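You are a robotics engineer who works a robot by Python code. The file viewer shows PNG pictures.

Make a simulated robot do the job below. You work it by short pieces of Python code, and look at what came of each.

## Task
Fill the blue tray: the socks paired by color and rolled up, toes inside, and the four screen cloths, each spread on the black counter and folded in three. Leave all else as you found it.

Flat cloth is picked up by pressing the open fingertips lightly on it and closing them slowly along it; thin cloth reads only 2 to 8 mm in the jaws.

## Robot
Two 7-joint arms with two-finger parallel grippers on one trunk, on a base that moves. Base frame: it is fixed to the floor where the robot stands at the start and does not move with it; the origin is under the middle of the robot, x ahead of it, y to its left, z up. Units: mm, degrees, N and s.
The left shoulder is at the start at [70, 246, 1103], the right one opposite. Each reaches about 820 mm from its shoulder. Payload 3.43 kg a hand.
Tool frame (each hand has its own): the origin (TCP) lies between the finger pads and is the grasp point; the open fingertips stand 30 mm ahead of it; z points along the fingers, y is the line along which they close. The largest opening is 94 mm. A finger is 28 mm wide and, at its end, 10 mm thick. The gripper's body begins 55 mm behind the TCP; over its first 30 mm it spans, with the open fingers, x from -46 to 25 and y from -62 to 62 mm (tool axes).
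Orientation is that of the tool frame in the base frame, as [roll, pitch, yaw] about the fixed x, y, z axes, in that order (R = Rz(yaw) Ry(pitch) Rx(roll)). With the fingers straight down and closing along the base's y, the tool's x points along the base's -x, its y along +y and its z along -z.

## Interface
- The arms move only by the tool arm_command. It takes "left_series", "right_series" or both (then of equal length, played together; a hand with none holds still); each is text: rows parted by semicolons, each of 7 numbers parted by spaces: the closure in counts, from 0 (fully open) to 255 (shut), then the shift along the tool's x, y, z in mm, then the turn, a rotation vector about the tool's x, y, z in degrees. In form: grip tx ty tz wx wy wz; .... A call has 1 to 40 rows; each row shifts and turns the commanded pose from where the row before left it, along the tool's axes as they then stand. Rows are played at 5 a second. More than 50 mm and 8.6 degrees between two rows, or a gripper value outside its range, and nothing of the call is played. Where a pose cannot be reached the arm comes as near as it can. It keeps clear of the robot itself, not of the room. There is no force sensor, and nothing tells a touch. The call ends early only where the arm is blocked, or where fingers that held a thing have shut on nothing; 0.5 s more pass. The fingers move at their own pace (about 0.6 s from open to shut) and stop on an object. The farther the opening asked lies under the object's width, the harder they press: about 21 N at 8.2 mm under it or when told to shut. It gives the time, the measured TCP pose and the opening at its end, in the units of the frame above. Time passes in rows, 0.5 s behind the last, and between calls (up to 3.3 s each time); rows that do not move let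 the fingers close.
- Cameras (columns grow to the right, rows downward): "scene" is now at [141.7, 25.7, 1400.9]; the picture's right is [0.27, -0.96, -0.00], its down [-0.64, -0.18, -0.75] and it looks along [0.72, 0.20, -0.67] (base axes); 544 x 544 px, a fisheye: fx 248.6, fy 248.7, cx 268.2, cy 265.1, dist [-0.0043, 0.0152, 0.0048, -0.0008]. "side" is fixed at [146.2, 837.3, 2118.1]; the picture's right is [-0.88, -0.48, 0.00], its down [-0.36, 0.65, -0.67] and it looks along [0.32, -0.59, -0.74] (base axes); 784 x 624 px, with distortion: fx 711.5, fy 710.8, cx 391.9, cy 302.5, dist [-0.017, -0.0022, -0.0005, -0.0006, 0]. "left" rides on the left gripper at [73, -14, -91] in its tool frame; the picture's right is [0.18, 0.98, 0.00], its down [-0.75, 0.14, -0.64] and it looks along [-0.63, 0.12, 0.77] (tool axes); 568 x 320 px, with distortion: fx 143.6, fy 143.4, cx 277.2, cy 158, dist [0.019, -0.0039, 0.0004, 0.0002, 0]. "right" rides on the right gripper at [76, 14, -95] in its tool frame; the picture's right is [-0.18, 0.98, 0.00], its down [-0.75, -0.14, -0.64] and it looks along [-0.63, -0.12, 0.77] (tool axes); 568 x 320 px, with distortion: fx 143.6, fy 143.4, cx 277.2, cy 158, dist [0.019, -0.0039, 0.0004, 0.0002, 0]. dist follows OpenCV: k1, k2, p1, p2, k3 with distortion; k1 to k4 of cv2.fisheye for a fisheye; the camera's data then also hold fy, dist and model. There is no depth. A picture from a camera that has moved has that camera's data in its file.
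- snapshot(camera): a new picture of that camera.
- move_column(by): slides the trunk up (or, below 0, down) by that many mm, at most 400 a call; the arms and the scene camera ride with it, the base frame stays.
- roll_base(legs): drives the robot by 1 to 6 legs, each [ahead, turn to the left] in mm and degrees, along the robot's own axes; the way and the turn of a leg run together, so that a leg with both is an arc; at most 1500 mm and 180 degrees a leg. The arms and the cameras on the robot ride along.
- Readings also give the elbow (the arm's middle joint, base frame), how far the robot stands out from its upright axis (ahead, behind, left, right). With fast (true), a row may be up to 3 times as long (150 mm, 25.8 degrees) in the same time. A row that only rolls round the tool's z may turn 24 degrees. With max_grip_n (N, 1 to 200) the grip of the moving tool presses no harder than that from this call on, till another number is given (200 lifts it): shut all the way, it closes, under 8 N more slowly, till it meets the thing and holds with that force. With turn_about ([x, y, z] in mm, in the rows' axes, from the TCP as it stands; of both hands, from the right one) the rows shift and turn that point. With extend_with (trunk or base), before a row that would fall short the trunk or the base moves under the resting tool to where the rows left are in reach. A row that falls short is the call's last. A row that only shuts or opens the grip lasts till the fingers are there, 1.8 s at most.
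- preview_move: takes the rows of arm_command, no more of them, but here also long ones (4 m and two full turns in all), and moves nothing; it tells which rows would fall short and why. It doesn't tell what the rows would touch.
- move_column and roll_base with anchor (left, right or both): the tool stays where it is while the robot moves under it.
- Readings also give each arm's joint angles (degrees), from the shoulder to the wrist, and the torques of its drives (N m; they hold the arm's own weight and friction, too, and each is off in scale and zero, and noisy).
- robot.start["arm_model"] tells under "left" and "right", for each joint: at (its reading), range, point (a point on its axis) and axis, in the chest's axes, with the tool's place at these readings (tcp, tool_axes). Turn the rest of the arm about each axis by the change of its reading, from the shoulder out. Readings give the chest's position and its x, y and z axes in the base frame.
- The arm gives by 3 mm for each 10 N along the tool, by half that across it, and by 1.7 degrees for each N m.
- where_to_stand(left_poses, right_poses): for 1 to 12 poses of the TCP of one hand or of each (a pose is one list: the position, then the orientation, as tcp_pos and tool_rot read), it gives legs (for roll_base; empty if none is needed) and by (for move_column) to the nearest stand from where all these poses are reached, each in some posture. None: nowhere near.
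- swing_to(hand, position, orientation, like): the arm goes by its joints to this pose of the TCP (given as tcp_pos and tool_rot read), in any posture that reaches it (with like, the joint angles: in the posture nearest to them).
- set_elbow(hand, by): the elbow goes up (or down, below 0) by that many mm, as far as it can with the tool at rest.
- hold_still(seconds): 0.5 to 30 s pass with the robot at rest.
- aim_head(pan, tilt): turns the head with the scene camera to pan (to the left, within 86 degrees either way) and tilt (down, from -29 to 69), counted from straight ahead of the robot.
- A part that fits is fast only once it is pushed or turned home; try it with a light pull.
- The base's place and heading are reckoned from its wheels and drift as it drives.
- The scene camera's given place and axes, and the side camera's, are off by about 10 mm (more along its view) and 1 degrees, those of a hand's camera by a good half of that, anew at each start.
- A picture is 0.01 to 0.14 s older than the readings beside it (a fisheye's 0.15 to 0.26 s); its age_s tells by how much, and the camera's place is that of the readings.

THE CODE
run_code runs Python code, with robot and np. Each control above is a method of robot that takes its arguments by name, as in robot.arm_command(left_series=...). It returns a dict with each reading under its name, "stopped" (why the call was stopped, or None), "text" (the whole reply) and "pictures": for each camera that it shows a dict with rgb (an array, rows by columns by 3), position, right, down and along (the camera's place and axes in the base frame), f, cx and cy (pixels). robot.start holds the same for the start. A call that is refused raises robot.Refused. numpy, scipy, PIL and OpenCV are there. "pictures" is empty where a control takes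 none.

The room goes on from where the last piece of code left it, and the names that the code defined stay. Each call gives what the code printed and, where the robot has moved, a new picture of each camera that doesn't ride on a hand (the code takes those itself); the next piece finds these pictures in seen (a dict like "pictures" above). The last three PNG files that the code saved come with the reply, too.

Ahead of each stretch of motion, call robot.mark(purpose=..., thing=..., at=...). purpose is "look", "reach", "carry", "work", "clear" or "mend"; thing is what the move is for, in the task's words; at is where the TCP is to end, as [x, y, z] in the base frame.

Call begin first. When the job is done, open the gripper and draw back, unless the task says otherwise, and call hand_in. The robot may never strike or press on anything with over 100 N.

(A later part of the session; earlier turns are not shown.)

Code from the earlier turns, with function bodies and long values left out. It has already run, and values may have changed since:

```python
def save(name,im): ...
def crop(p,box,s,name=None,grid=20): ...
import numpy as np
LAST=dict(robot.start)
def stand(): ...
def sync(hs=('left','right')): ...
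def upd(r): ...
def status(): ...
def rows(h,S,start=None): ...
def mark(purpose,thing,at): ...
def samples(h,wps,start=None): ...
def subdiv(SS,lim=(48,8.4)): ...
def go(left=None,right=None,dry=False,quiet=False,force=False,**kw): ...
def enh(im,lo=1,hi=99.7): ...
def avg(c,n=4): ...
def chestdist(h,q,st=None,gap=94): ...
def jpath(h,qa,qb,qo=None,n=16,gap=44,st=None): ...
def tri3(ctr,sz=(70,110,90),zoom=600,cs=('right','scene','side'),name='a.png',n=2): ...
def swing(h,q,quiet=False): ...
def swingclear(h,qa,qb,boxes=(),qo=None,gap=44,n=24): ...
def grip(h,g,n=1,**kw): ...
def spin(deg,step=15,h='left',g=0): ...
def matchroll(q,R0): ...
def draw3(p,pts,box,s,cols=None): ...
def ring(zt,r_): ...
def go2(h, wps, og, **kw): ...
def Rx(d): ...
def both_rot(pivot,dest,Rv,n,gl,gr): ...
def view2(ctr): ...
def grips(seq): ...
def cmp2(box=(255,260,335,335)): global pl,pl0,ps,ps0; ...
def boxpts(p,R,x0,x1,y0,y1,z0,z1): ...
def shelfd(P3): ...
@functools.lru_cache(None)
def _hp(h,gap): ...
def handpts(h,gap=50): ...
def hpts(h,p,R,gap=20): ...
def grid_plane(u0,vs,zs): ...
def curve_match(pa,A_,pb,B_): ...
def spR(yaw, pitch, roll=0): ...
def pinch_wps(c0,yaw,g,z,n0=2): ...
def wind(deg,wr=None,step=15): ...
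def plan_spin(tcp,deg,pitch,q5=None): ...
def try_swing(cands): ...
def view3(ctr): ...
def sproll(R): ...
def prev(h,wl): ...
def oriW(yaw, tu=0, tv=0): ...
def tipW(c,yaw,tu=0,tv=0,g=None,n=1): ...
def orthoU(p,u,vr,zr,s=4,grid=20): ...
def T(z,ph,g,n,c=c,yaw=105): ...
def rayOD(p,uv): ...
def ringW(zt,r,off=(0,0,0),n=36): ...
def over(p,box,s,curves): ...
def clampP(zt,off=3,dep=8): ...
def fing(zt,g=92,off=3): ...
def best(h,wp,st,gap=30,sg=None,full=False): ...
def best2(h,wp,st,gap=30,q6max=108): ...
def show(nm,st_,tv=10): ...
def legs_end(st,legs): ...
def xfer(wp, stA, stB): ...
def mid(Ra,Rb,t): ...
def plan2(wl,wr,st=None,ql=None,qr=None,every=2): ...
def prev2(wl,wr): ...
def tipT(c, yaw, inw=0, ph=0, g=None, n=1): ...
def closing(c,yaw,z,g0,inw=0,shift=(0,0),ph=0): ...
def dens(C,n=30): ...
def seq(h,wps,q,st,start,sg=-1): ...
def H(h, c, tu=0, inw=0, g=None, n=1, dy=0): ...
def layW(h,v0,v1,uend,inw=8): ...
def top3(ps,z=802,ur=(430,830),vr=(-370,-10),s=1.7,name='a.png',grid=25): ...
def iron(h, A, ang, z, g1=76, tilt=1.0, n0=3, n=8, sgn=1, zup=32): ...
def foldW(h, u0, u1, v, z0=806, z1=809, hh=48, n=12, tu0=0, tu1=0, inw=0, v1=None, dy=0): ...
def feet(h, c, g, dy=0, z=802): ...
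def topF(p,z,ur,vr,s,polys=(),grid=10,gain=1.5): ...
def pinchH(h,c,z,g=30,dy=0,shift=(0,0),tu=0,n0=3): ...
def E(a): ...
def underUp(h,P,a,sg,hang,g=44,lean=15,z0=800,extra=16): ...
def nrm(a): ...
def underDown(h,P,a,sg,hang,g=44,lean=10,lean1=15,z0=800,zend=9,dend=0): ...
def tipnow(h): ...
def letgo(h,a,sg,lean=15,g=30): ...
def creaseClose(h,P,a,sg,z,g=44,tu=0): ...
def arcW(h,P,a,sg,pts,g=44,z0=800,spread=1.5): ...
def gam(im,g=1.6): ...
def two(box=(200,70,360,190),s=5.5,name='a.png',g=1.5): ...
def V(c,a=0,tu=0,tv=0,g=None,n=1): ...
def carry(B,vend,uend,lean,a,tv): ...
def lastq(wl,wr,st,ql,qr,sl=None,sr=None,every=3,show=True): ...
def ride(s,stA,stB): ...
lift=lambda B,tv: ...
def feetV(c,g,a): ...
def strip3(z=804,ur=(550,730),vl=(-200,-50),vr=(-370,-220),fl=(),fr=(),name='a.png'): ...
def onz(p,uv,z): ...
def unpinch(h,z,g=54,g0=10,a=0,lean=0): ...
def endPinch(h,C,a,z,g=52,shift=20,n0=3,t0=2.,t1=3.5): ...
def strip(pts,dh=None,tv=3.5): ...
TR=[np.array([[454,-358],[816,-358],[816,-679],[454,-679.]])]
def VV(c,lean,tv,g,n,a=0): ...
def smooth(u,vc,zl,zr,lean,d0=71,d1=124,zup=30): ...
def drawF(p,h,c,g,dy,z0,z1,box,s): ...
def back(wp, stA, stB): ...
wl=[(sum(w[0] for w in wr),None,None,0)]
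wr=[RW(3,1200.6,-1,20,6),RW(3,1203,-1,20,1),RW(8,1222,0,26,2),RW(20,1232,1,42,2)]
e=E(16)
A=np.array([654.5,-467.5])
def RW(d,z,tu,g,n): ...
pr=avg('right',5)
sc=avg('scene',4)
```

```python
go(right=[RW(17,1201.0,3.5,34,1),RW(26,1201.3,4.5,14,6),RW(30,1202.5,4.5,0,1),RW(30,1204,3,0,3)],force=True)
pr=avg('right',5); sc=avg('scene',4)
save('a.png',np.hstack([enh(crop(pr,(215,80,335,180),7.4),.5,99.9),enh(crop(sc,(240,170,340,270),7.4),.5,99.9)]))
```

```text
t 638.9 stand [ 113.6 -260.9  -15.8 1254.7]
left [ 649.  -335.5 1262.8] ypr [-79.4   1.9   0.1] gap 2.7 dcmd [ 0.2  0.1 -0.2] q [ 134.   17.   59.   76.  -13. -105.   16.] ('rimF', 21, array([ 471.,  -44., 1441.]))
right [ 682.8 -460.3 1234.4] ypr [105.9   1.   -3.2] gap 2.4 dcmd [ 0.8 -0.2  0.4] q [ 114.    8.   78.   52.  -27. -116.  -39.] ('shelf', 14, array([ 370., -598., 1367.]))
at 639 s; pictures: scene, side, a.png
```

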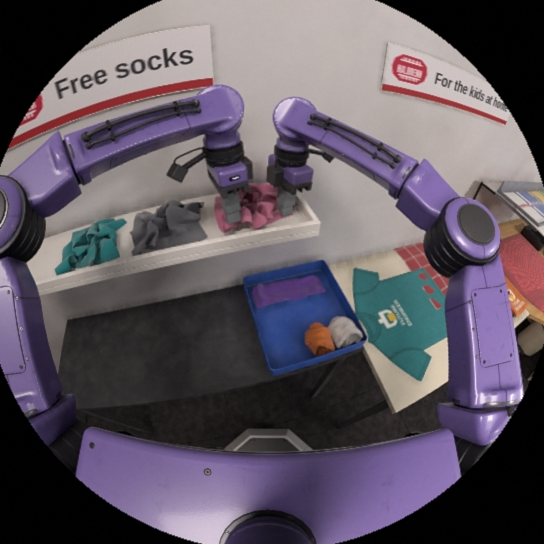

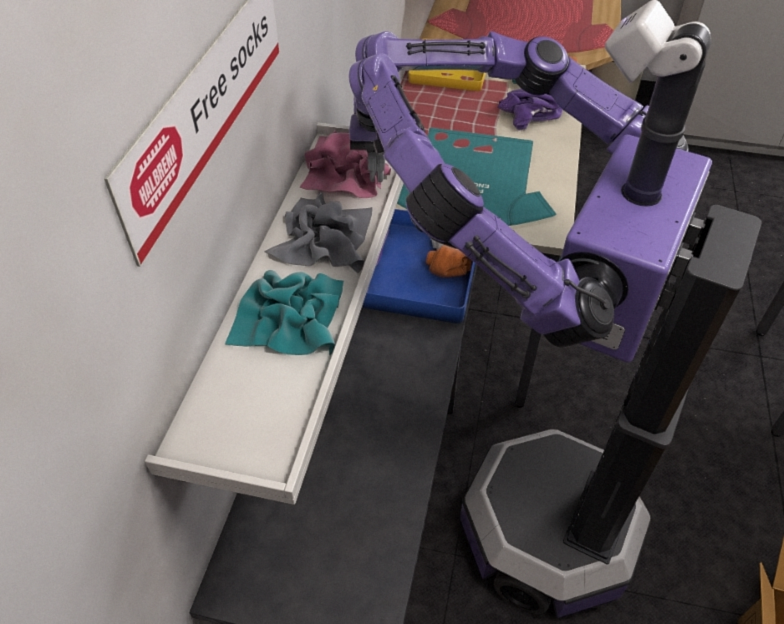

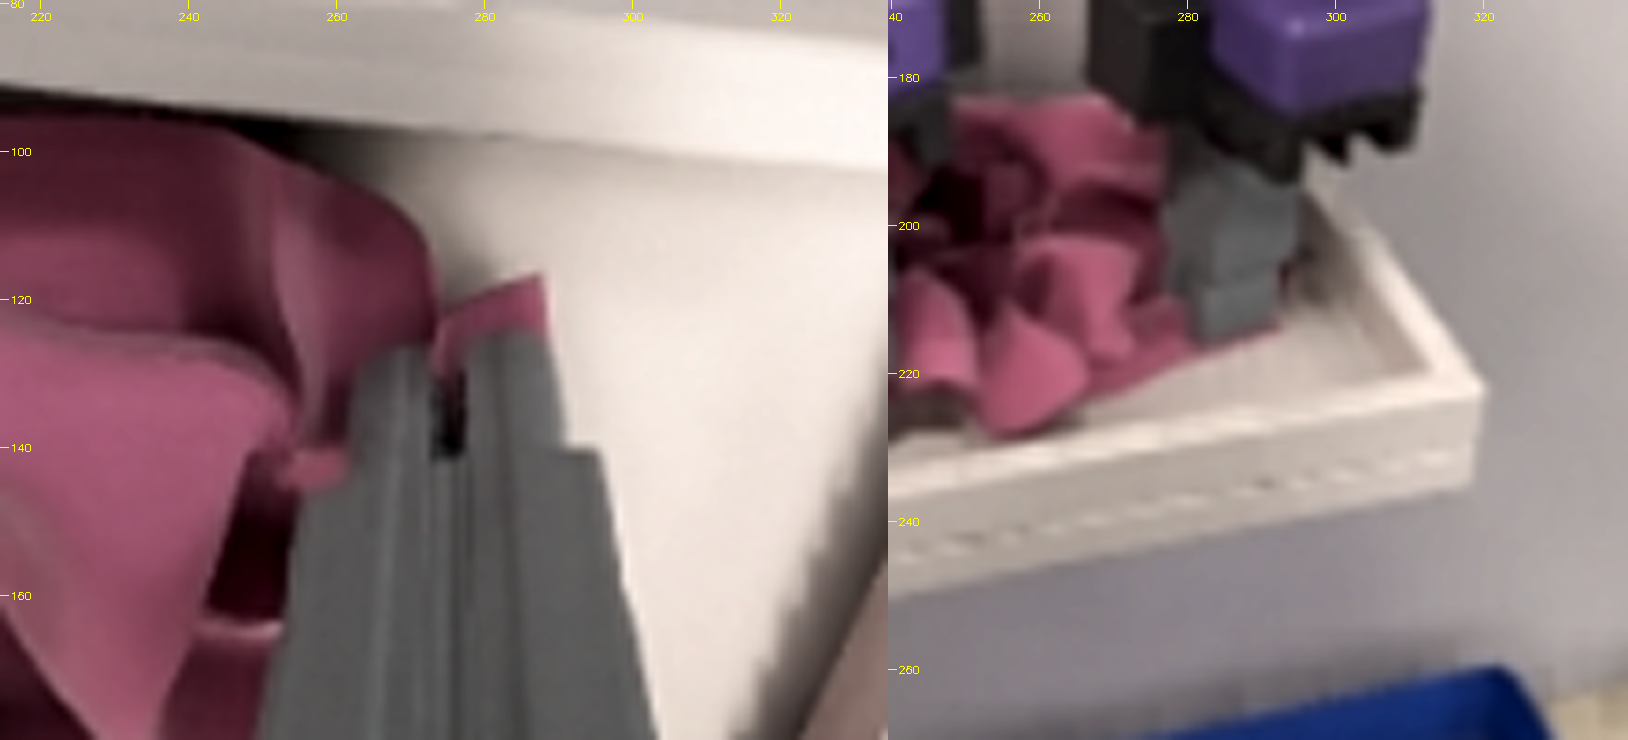

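```python
st=stand(); sB=legs_end(st,[[0,16]])
vL,vR=-58,-280
hl=back(H('left',(400,vL,1165),-19,8,0,7),st,sB); hr=back(H('right',(400,vR,1165),-19,8,0,7),st,sB)
wl=[H('left',(644,-335,1244),0,2,0,4,10),H('left',(605,-330,1262),0,5,0,4,4),H('left',(515,-322,1262),-5,8,0,5,-2),H('left',(440,-292,1235),-10,8,0,5,-8),hl]
wr=[H('right',(662,-468,1242),4,2,0,4,8),H('right',(608,-492,1262),4,5,0,4,2),H('right',(505,-532,1262),-2,8,0,5,-4),H('right',(402,-510,1235),-10,8,0,5,-10),hr]
def tipd(wl,wr):
    return [round(np.linalg.norm((a[0]+30*a[1][:,2])-(b[0]+30*b[1][:,2]))) for a,b in zip(samples('left',wl),samples('right',wr))]
def prevok(wl,wr):
    SS=subdiv({'left':samples('left',wl),'right':samples('right',wr)})
    t=robot.preview_move(left_series=rows('left',SS['left'][:40])[0],right_series=rows('right',SS['right'][:40])[0])['text']; print(t[:200]); return 'every row is in reach' in t
dd=tipd(wl,wr); print(dd)
_=lastq(wl,wr,st,np.array(LAST['left_joint angles']),np.array(LAST['right_joint angles']),every=4)
if max(dd)<226 and prevok(wl,wr):
    mark('carry','pink screen cloth',(708,-181,843))
    go(left=wl,right=wr,force=True)
    pl=avg('left',3); pr=avg('right',3); sc=avg('scene',3); sd=avg('side',3)
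    save('a.png',np.hstack([enh(crop(sc,(90,180,350,440),3.4),.5,99.9),enh(crop(sd,(320,130,580,390),3.4),.5,99.9)]))
    two((190,60,370,200),5,'b.png',1.0)
```

```text
[130, 130, 132, 134, 138, 145, 154, 162, 172, 184, 196, 205, 210, 213, 215, 217, 219, 221, 223, 224, 224, 223, 223, 222, 222]
0 [ 648. -335. 1265.] (array([ 134,   17,   59,   76,  -12, -105,   15]), ('rimF', 21)) | [ 678. -462. 1241.] (array([ 114,    8,   79,   53,  -27, -117,  -36]), ('rimR', 17)) 27
4 [ 639. -333. 1279.] (array([ 136,   18,   60,   77,  -11, -106,   15]), ('rimF', 30)) | [ 650. -474. 1279.] (array([ 121,   15,   77,   62,  -22, -117,  -27]), ('rimR', 30)) 45
8 [ 590. -326. 1292.] (array([ 140,   24,   63,   88,  -11, -103,   14]), ('rimF', 43)) | [ 589. -504. 1292.] (array([ 127,   29,   76,   80,  -18, -116,  -18]), ('rimF', 44)) 96
12 [ 518. -318. 1292.] (array([ 143,   31,   68,  102,   -8, -101,   17]), ('rimF', 91)) | [ 506. -536. 1292.] (array([ 134,   43,   73,   97,  -10, -118,   -9]), ('rimF', 102)) 144
16 [ 451. -297. 1272.] (array([142,  37,  72, 115,  -6, -99,  20]), ('rimF', 127)) | [ 416. -522. 1272.] (array([ 142,   53,   68,  116,   -3, -117,    3]), ('rimF', 159)) 153
20 [ 449. -229. 1232.] (array([ 139,   51,   69,  125,   -7, -104,   16]), ('rimF', 96)) | [ 397. -456. 1232.] (array([ 138,   46,   69,  121,   -6, -104,    8]), ('rimF', 147)) 158
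24 [ 455. -143. 1193.] (array([ 139,   68,   61,  132,   -6, -116,   11]), ('rimF', 70)) | [ 392. -365. 1193.] (array([132,  31,  71, 120,  -9, -88,  12]), ('rimF', 135)) 156
every row is in reach
t 644.4 stand [ 113.6 -261.2  -15.8 1254.7]
left [ 455.6 -143.3 1193.1] ypr [-106.2    7.8  -19.1] gap 2.7 dcmd [0.4 0.2 0. ] q [ 145.   67.   55.  132.   -6. -114.    8.] ('rimF', 70, array([ 406.,  179., 1357.]))
right [ 392.3 -364.9 1192.7] ypr [73.9  7.8 19.1] gap 2.4 dcmd [ 0.5 -0.  -0.4] q [131.  31.  72. 120. -10. -89.  13.] ('rimF', 135, array([ 276., -693., 1421.]))
at 648 s; pictures: scene, side, a.png, b.png
```

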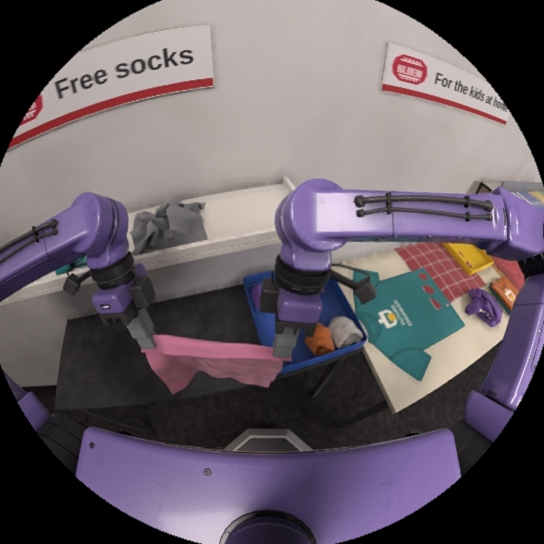

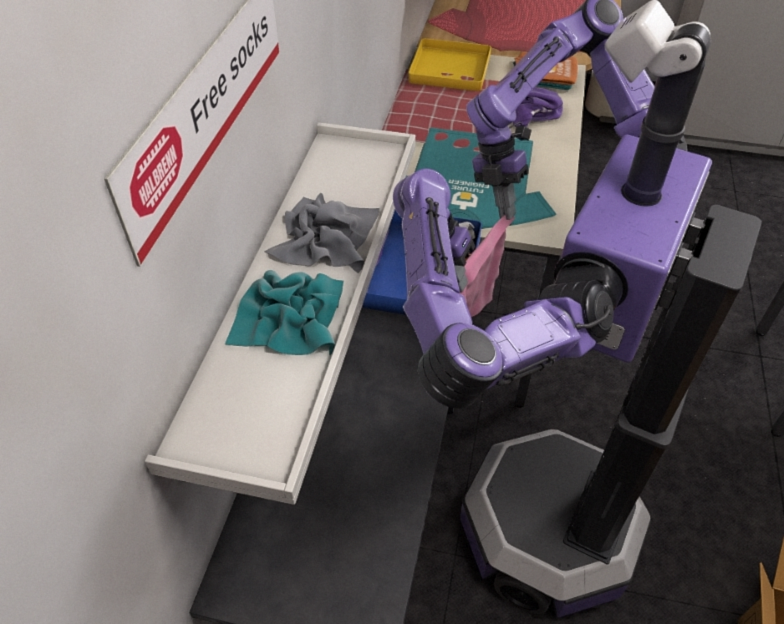

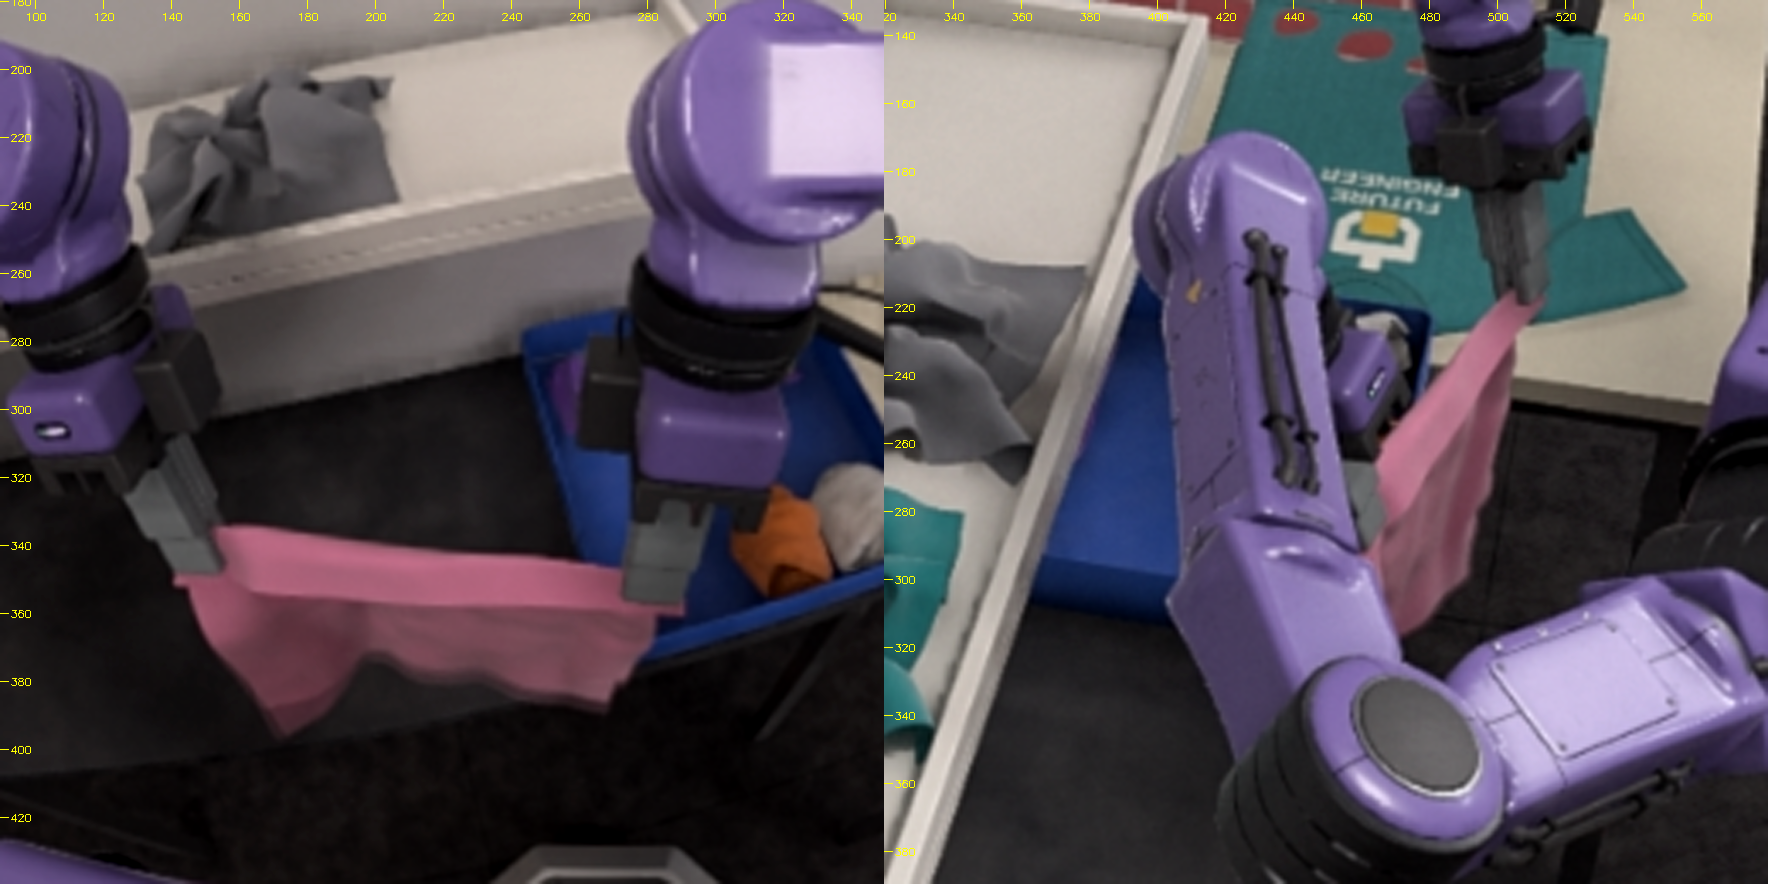

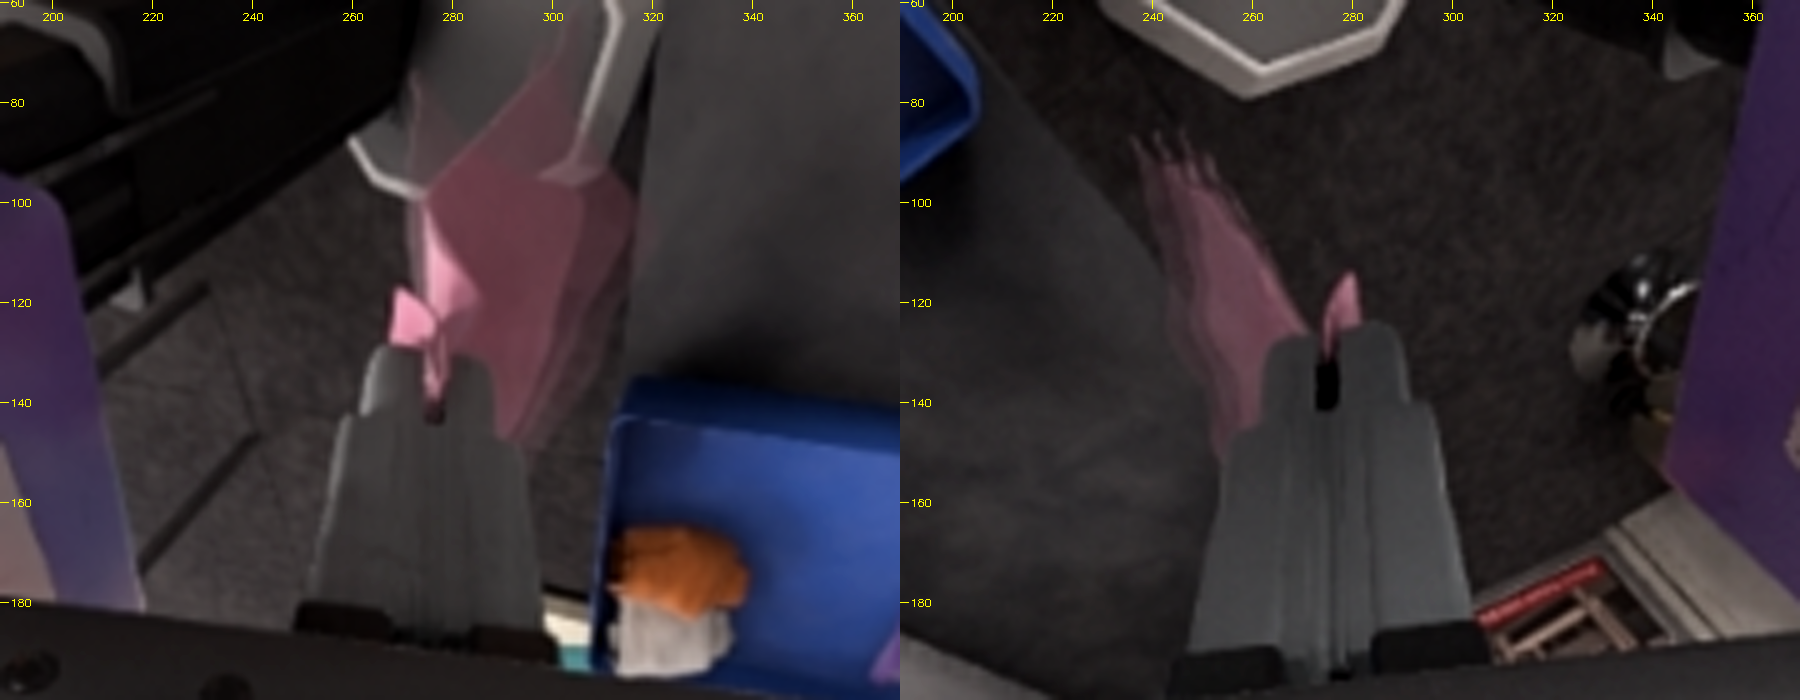

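```python
r=upd(robot.roll_base(legs=[[0,16]])); print(r.get('stopped')); sync()
r=upd(robot.move_column(by=-210)); print(r.get('stopped')); sync(); status()
pl=avg('left',2); pr=avg('right',2); sc=avg('scene',2); sd=avg('side',2)
save('a.png',np.hstack([topF(p_,856,(430,850),(-720,-300),1.45,TR,grid=50) for p_ in(pl,sc,pr)]))
save('b.png',np.hstack([enh(crop(sc,(110,240,370,500),3.4),.5,99.9),enh(crop(sd,(340,220,600,480),3.4),.5,99.9)]))
```

```text
None
None
t 653.9 stand [ 113.5 -261.     0.  1044.8]
left [410.9 -54.6 983. ] ypr [-90.3   8.  -19. ] gap 2.7 dcmd [0. 0. 0.] q [ 145.   67.   55.  132.   -6. -114.    8.] ('rimF', 80, array([ 274.,  243., 1146.]))
right [ 409.3 -285.1  983.2] ypr [89.6  7.8 19.1] gap 2.4 dcmd [0. 0. 0.] q [131.  31.  72. 120. -10. -89.  13.] ('rimF', 82, array([ 387., -633., 1211.]))
at 654 s; pictures: scene, side, a.png, b.png
```

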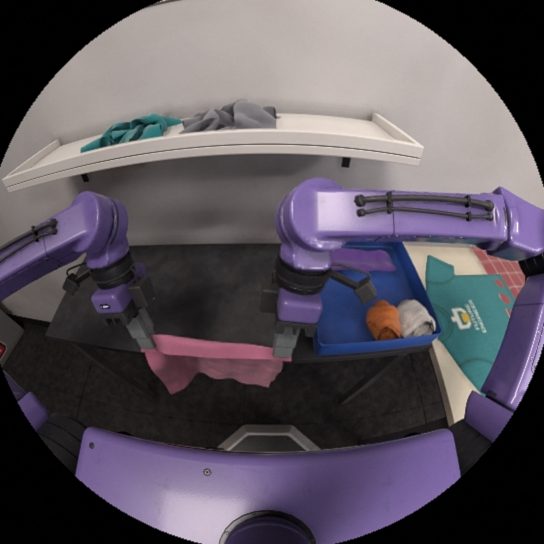

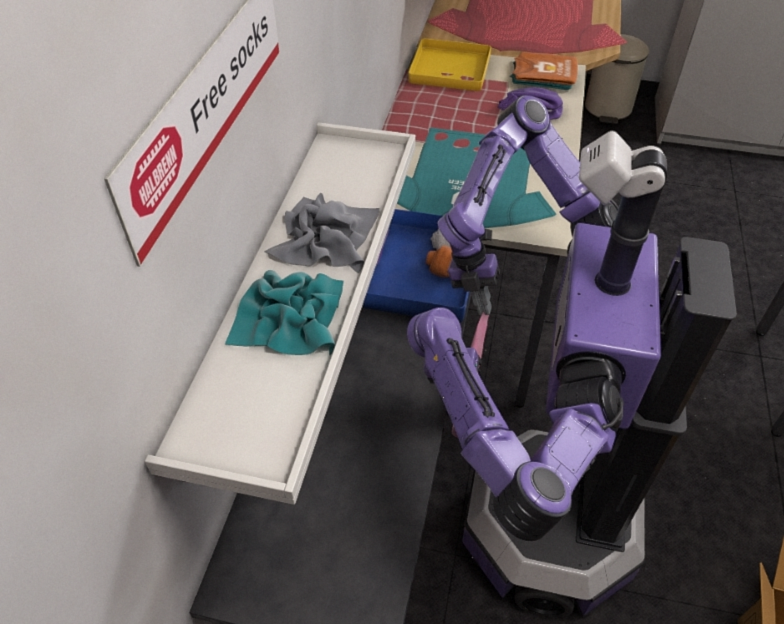

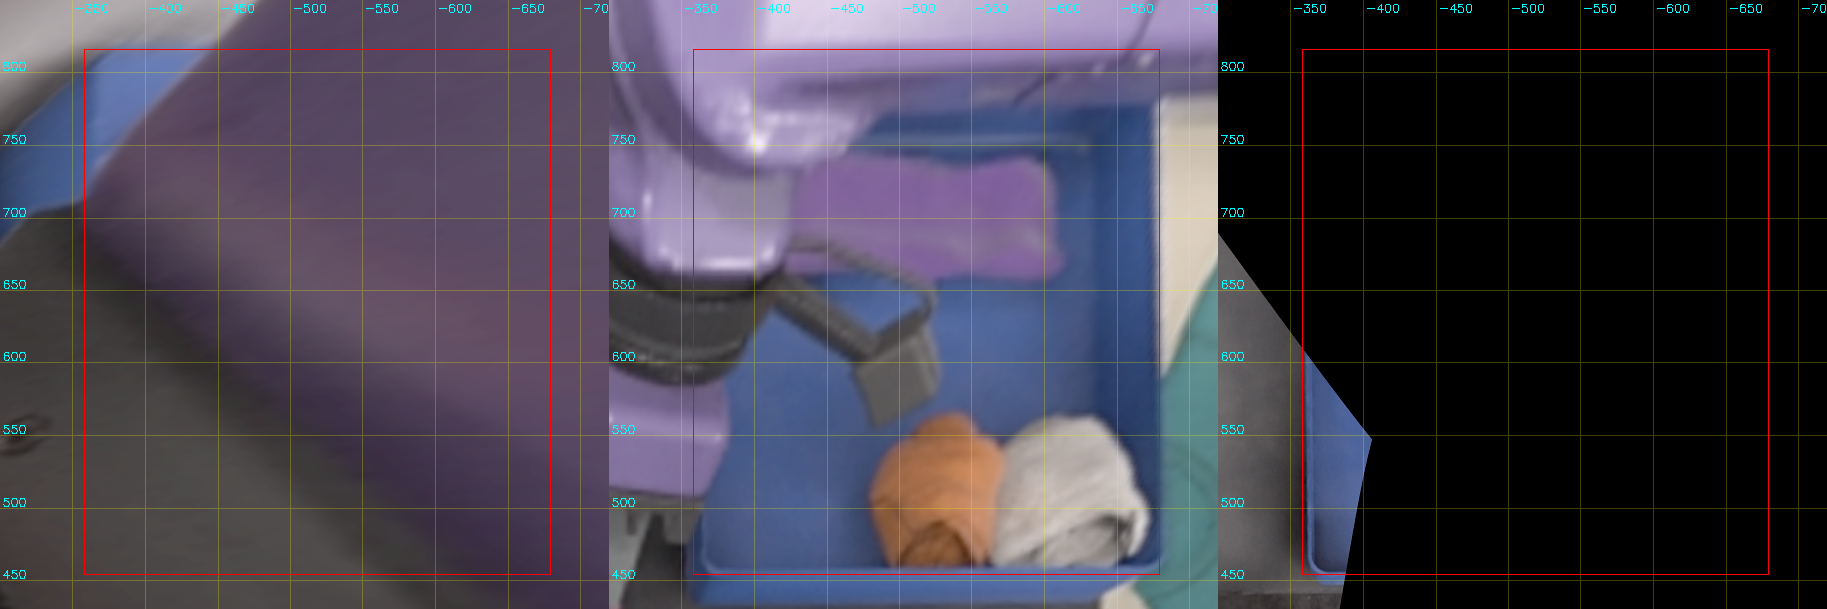

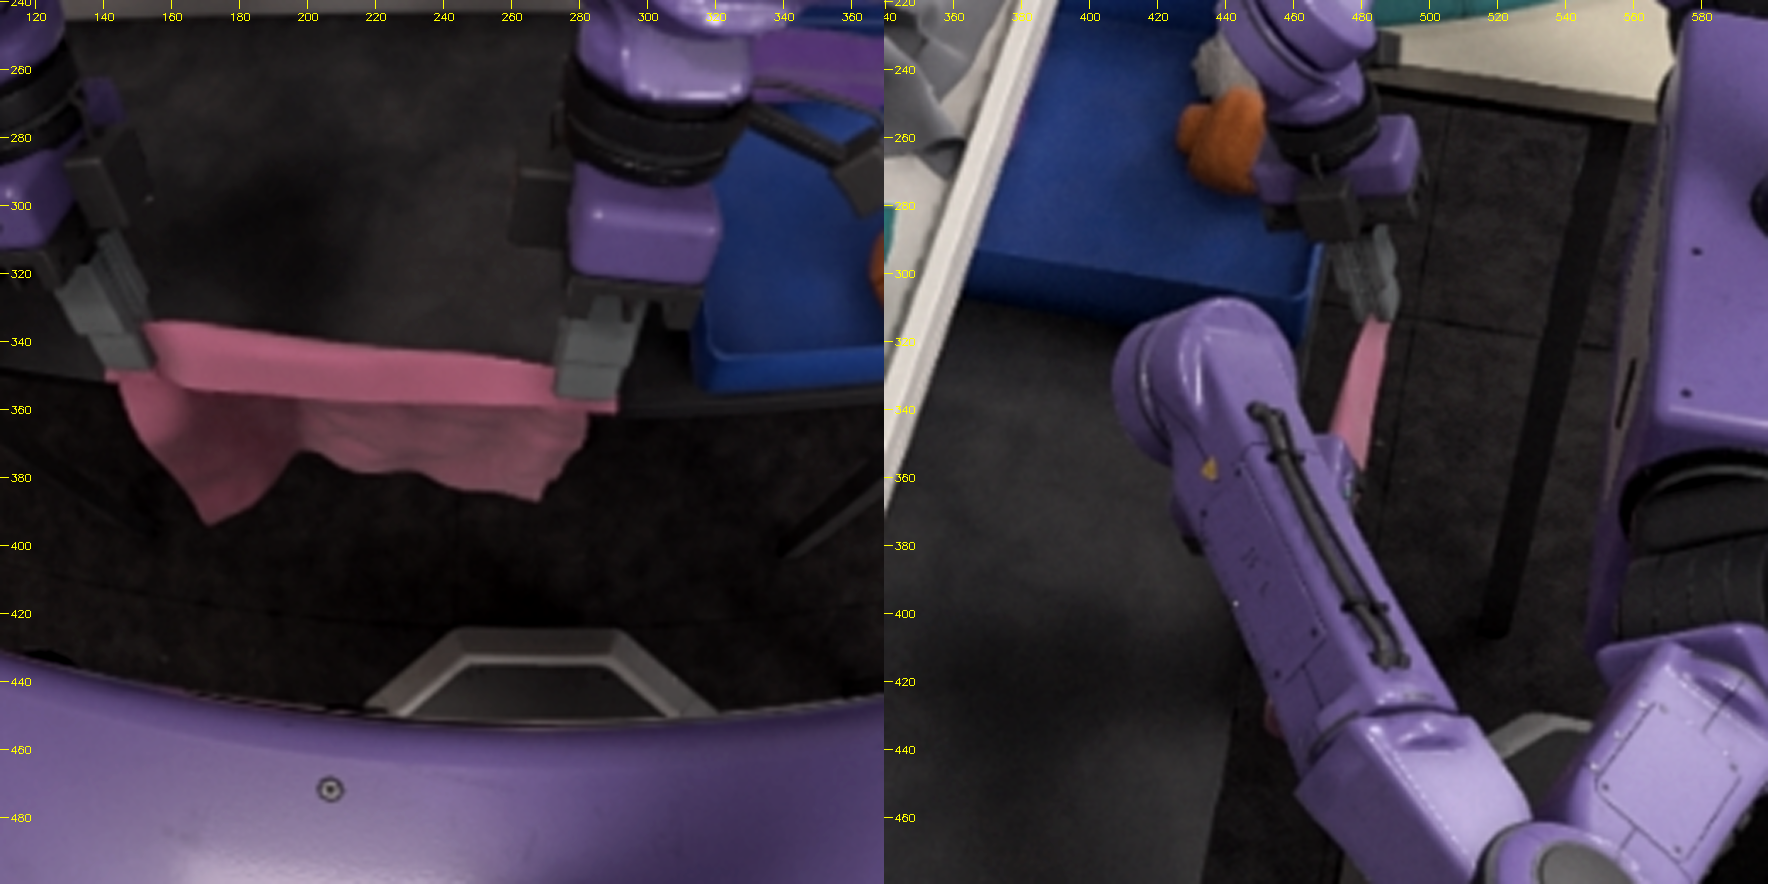

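```python
def layW(h,v0,v1,uend,inw=8):
    return [H(h,(415,v0,890),-22,inw,0,4),H(h,(480,v0+(v1-v0)*.4,838),-22,inw,0,5),H(h,(560,v0+(v1-v0)*.8,818),-14,inw*.6,0,5),H(h,(uend-50,v1,811),0,inw*.2,0,5),H(h,(uend,v1,808.5),8,0,0,5)]
wl=layW('left',vL,-68,692); wr=layW('right',vR,-291,692)
_=lastq(wl,wr,stand(),np.array(LAST['left_joint angles']),np.array(LAST['right_joint angles']),every=4)
if prevok(wl,wr):
    mark('work','pink screen cloth, spread on the counter',(688,-180,838))
    go(left=wl,right=wr,force=True)
    pl=avg('left',3); pr=avg('right',3); sc=avg('scene',3)
    top3((pl,sc,pr),802,(430,830),(-370,0),s=1.65)
    two((190,60,370,200),5,'b.png',1.2)
```

```text
0 [413. -54. 971.] (array([ 142,   67,   56,  132,   -9, -113,    7]), ('rimF', 78)) | [ 412. -285.  971.] (array([129,  31,  72, 120, -12, -89,  13]), ('rimF', 79)) 156
4 [434. -54. 905.] (array([ 129,   65,   55,  129,  -21, -105,    0]), ('rimF', 88)) | [ 435. -285.  905.] (array([122,  28,  65, 117, -19, -82,   5]), ('trayN', 67)) 156
8 [491. -58. 866.] (array([121,  56,  54, 117, -26, -98,  -9]), ('top', 90)) | [ 491. -289.  866.] (array([115,  25,  62, 106, -22, -83,  -1]), ('trayL', 49)) 157
12 [552. -62. 849.] (array([119,  47,  53, 107, -32, -92, -16]), ('top', 83)) | [ 552. -291.  849.] (array([112,  21,  62,  96, -28, -86,  -4]), ('trayL', 45)) 147
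16 [615. -66. 843.] (array([113,  43,  59,  99, -43, -89, -17]), ('rimF', 85)) | [ 615. -292.  843.] (array([110,  18,  63,  87, -38, -85,  -6]), ('trayL', 50)) 129
20 [665. -68. 840.] (array([110,  40,  61,  93, -52, -84, -18]), ('rimF', 82)) | [ 665. -292.  840.] (array([108,  14,  63,  80, -46, -82,  -8]), ('trayL', 51)) 114
23 [688. -68. 838.] (array([109,  39,  62,  91, -58, -81, -18]), ('rimF', 83)) | [ 688. -291.  838.] (array([108,  12,  61,  77, -51, -79,  -8]), ('trayL', 50)) 107
every row is in reach
t 659.8 stand [ 113.4 -261.     0.  1044.6]
left [687.9 -68.5 837.5] ypr [-90.1  -0.1   7.8] gap 2.7 dcmd [ 0.  -0.5 -0.7] q [112.  37.  58.  91. -56. -79. -20.] ('rimF', 79, array([ 417.,  141., 1120.]))
right [ 687.8 -290.2  838.7] ypr [90.1  0.2 -7.8] gap 2.4 dcmd [-0.   0.8  0.5] q [110.  12.  59.  77. -49. -78. -10.] ('trayL', 50, array([ 460., -540., 1128.]))
at 660 s; pictures: scene, side, a.png, b.png
```

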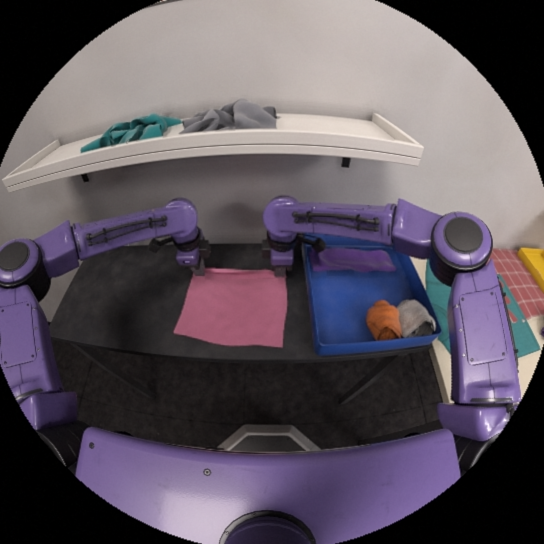

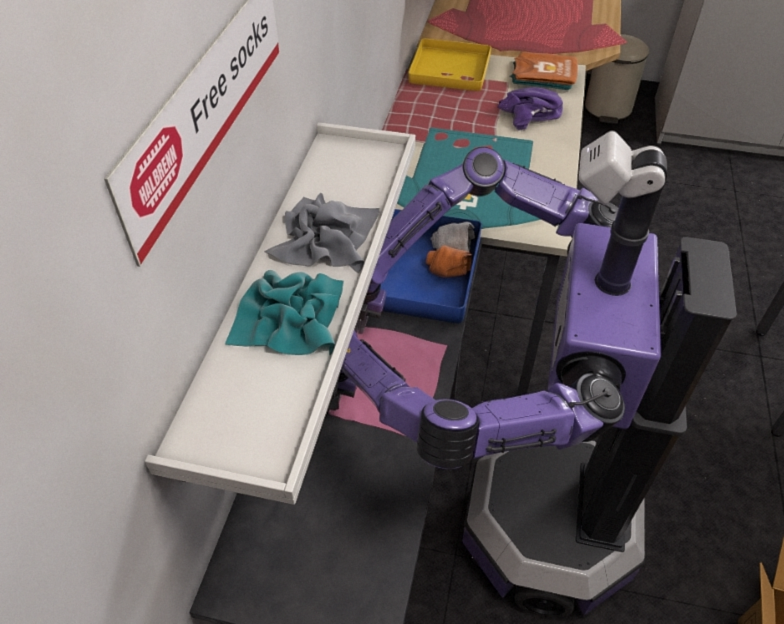

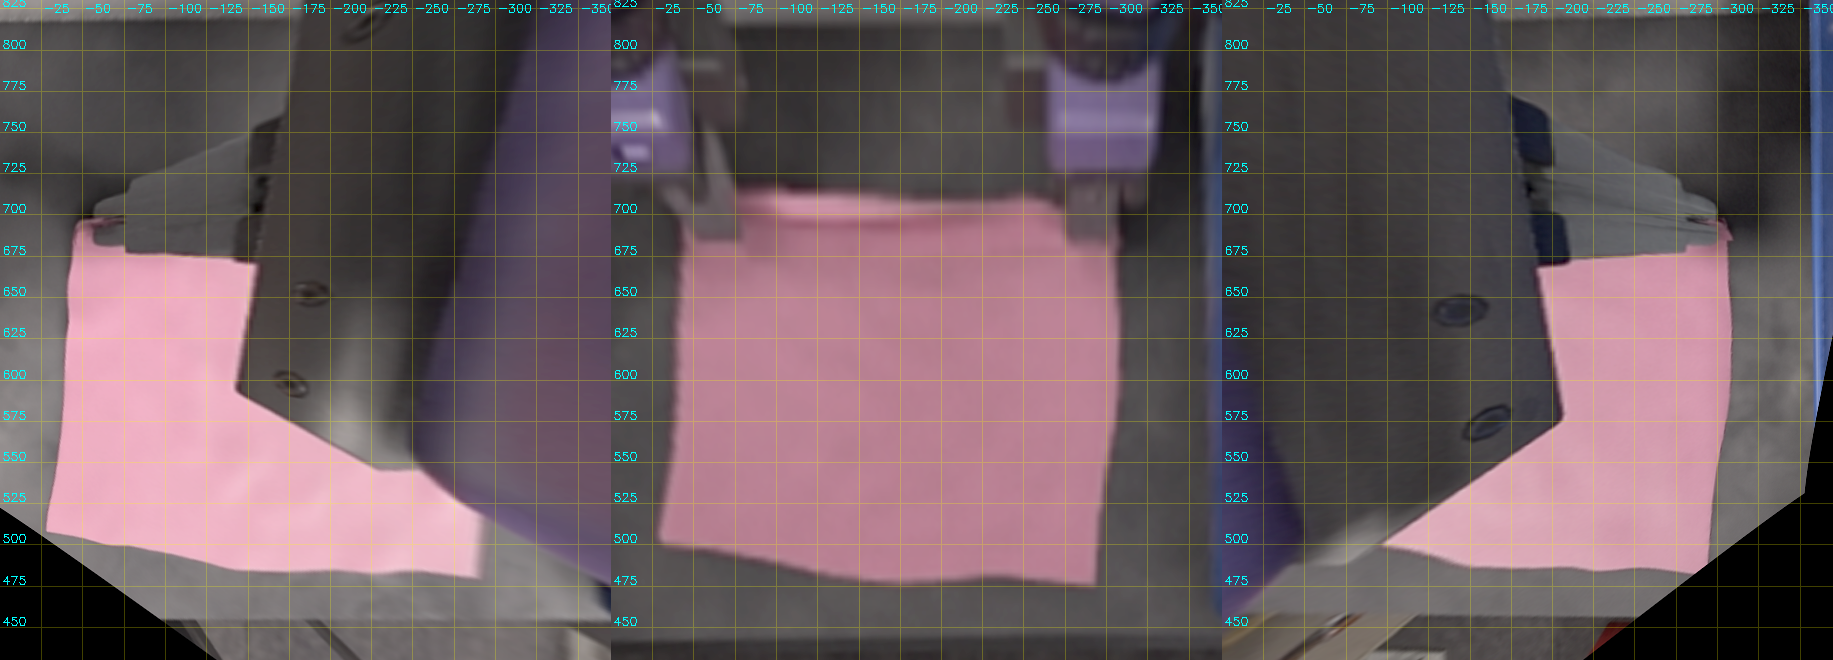

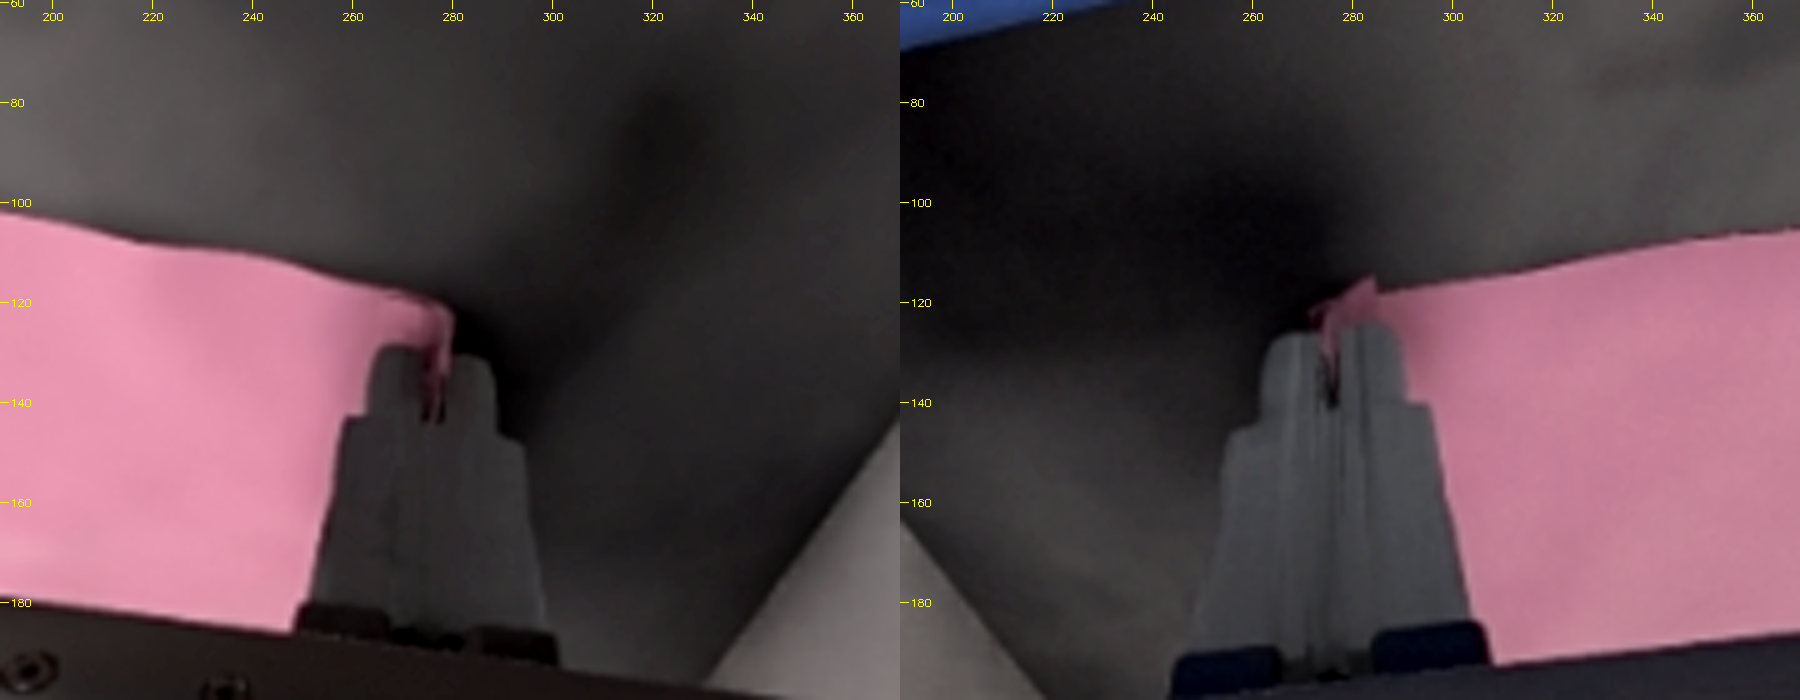

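```python
def glide(h,length,a=0,sg=1,zlow=804.5,lean0=8,lean1=15,sag=0.,g=24):
    t=tipnow(h); e=sg*E(a); out=[]
    for d,gg,ln,n in((8,g,lean0,3),(.5*length+8,g,(lean0+lean1)/2,5),(length,6,lean1,5)):
        out.append(H(h,(*(t[:2]+e*d),zlow+(gg/2+10)*np.sin(np.radians(abs(ln)))+sag),sg*ln,0,gg,n,a))
    return out
wl=glide('left',84,sag=.9,lean1=17); wr=glide('right',68,sag=-.3,lean1=14)
wl+= [H('left',(765,-68,835),17,0,20,3)]; wr+=[H('right',(750,-291,835),14,0,20,3)]
_=lastq(wl,wr,stand(),np.array(LAST['left_joint angles']),np.array(LAST['right_joint angles']),every=3)
mark('work','pink screen cloth, smooth the far edge',(765,-180,836))
go(left=wl,right=wr)
pl=avg('left',3); pr=avg('right',3); sc=avg('scene',3)
top3((pl,sc,pr),802,(430,830),(-370,0),s=1.65)
two((190,60,370,200),5,'b.png',1.2)
```

```text
0 [690. -68. 838.] (array([112,  37,  57,  90, -56, -78, -21]), ('rimF', 78)) | [ 690. -291.  838.] (array([110,  11,  59,  77, -49, -78, -10]), ('trayL', 49)) 107
3 [701. -68. 838.] (array([112,  35,  57,  88, -56, -77, -22]), ('wall', 75)) | [ 701. -291.  837.] (array([110,  10,  57,  74, -47, -76, -12]), ('trayL', 49)) 107
6 [727. -68. 839.] (array([111,  33,  56,  82, -56, -74, -25]), ('wall', 52)) | [ 722. -291.  838.] (array([107,   9,  59,  69, -50, -77, -14]), ('trayL', 48)) 107
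9 [752. -68. 839.] (array([110,  30,  55,  77, -57, -71, -28]), ('wall', 31)) | [ 741. -291.  837.] (array([104,   8,  62,  64, -53, -78, -15]), ('wall', 39)) 107
12 [767. -68. 838.] (array([109,  29,  55,  75, -59, -68, -29]), ('wall', 19)) | [ 753. -291.  836.] (array([104,   6,  61,  62, -53, -76, -17]), ('wall', 29)) 107
15 [756. -68. 864.] (array([112,  31,  56,  79, -59, -72, -27]), ('wall', 30)) | [ 743. -291.  864.] (array([108,   8,  61,  66, -52, -78, -15]), ('wall', 39)) 107
t 663.6 stand [ 113.6 -261.     0.  1044. ]
left [756.6 -67.4 862.8] ypr [-90.1  -0.1  16.8] gap 19.4 dcmd [ 0.4  0.6 -0.9] q [110.  32.  60.  79. -60. -74. -26.] ('wall', 29, array([ 431.,  118., 1119.]))
right [ 742.9 -290.5  863.7] ypr [ 90.2  -0.  -13.9] gap 20.5 dcmd [ 0.2  0.5 -0.4] q [109.   8.  60.  66. -50. -78. -15.] ('wall', 39, array([ 463., -520., 1123.]))
at 664 s; pictures: scene, side, a.png, b.png
```

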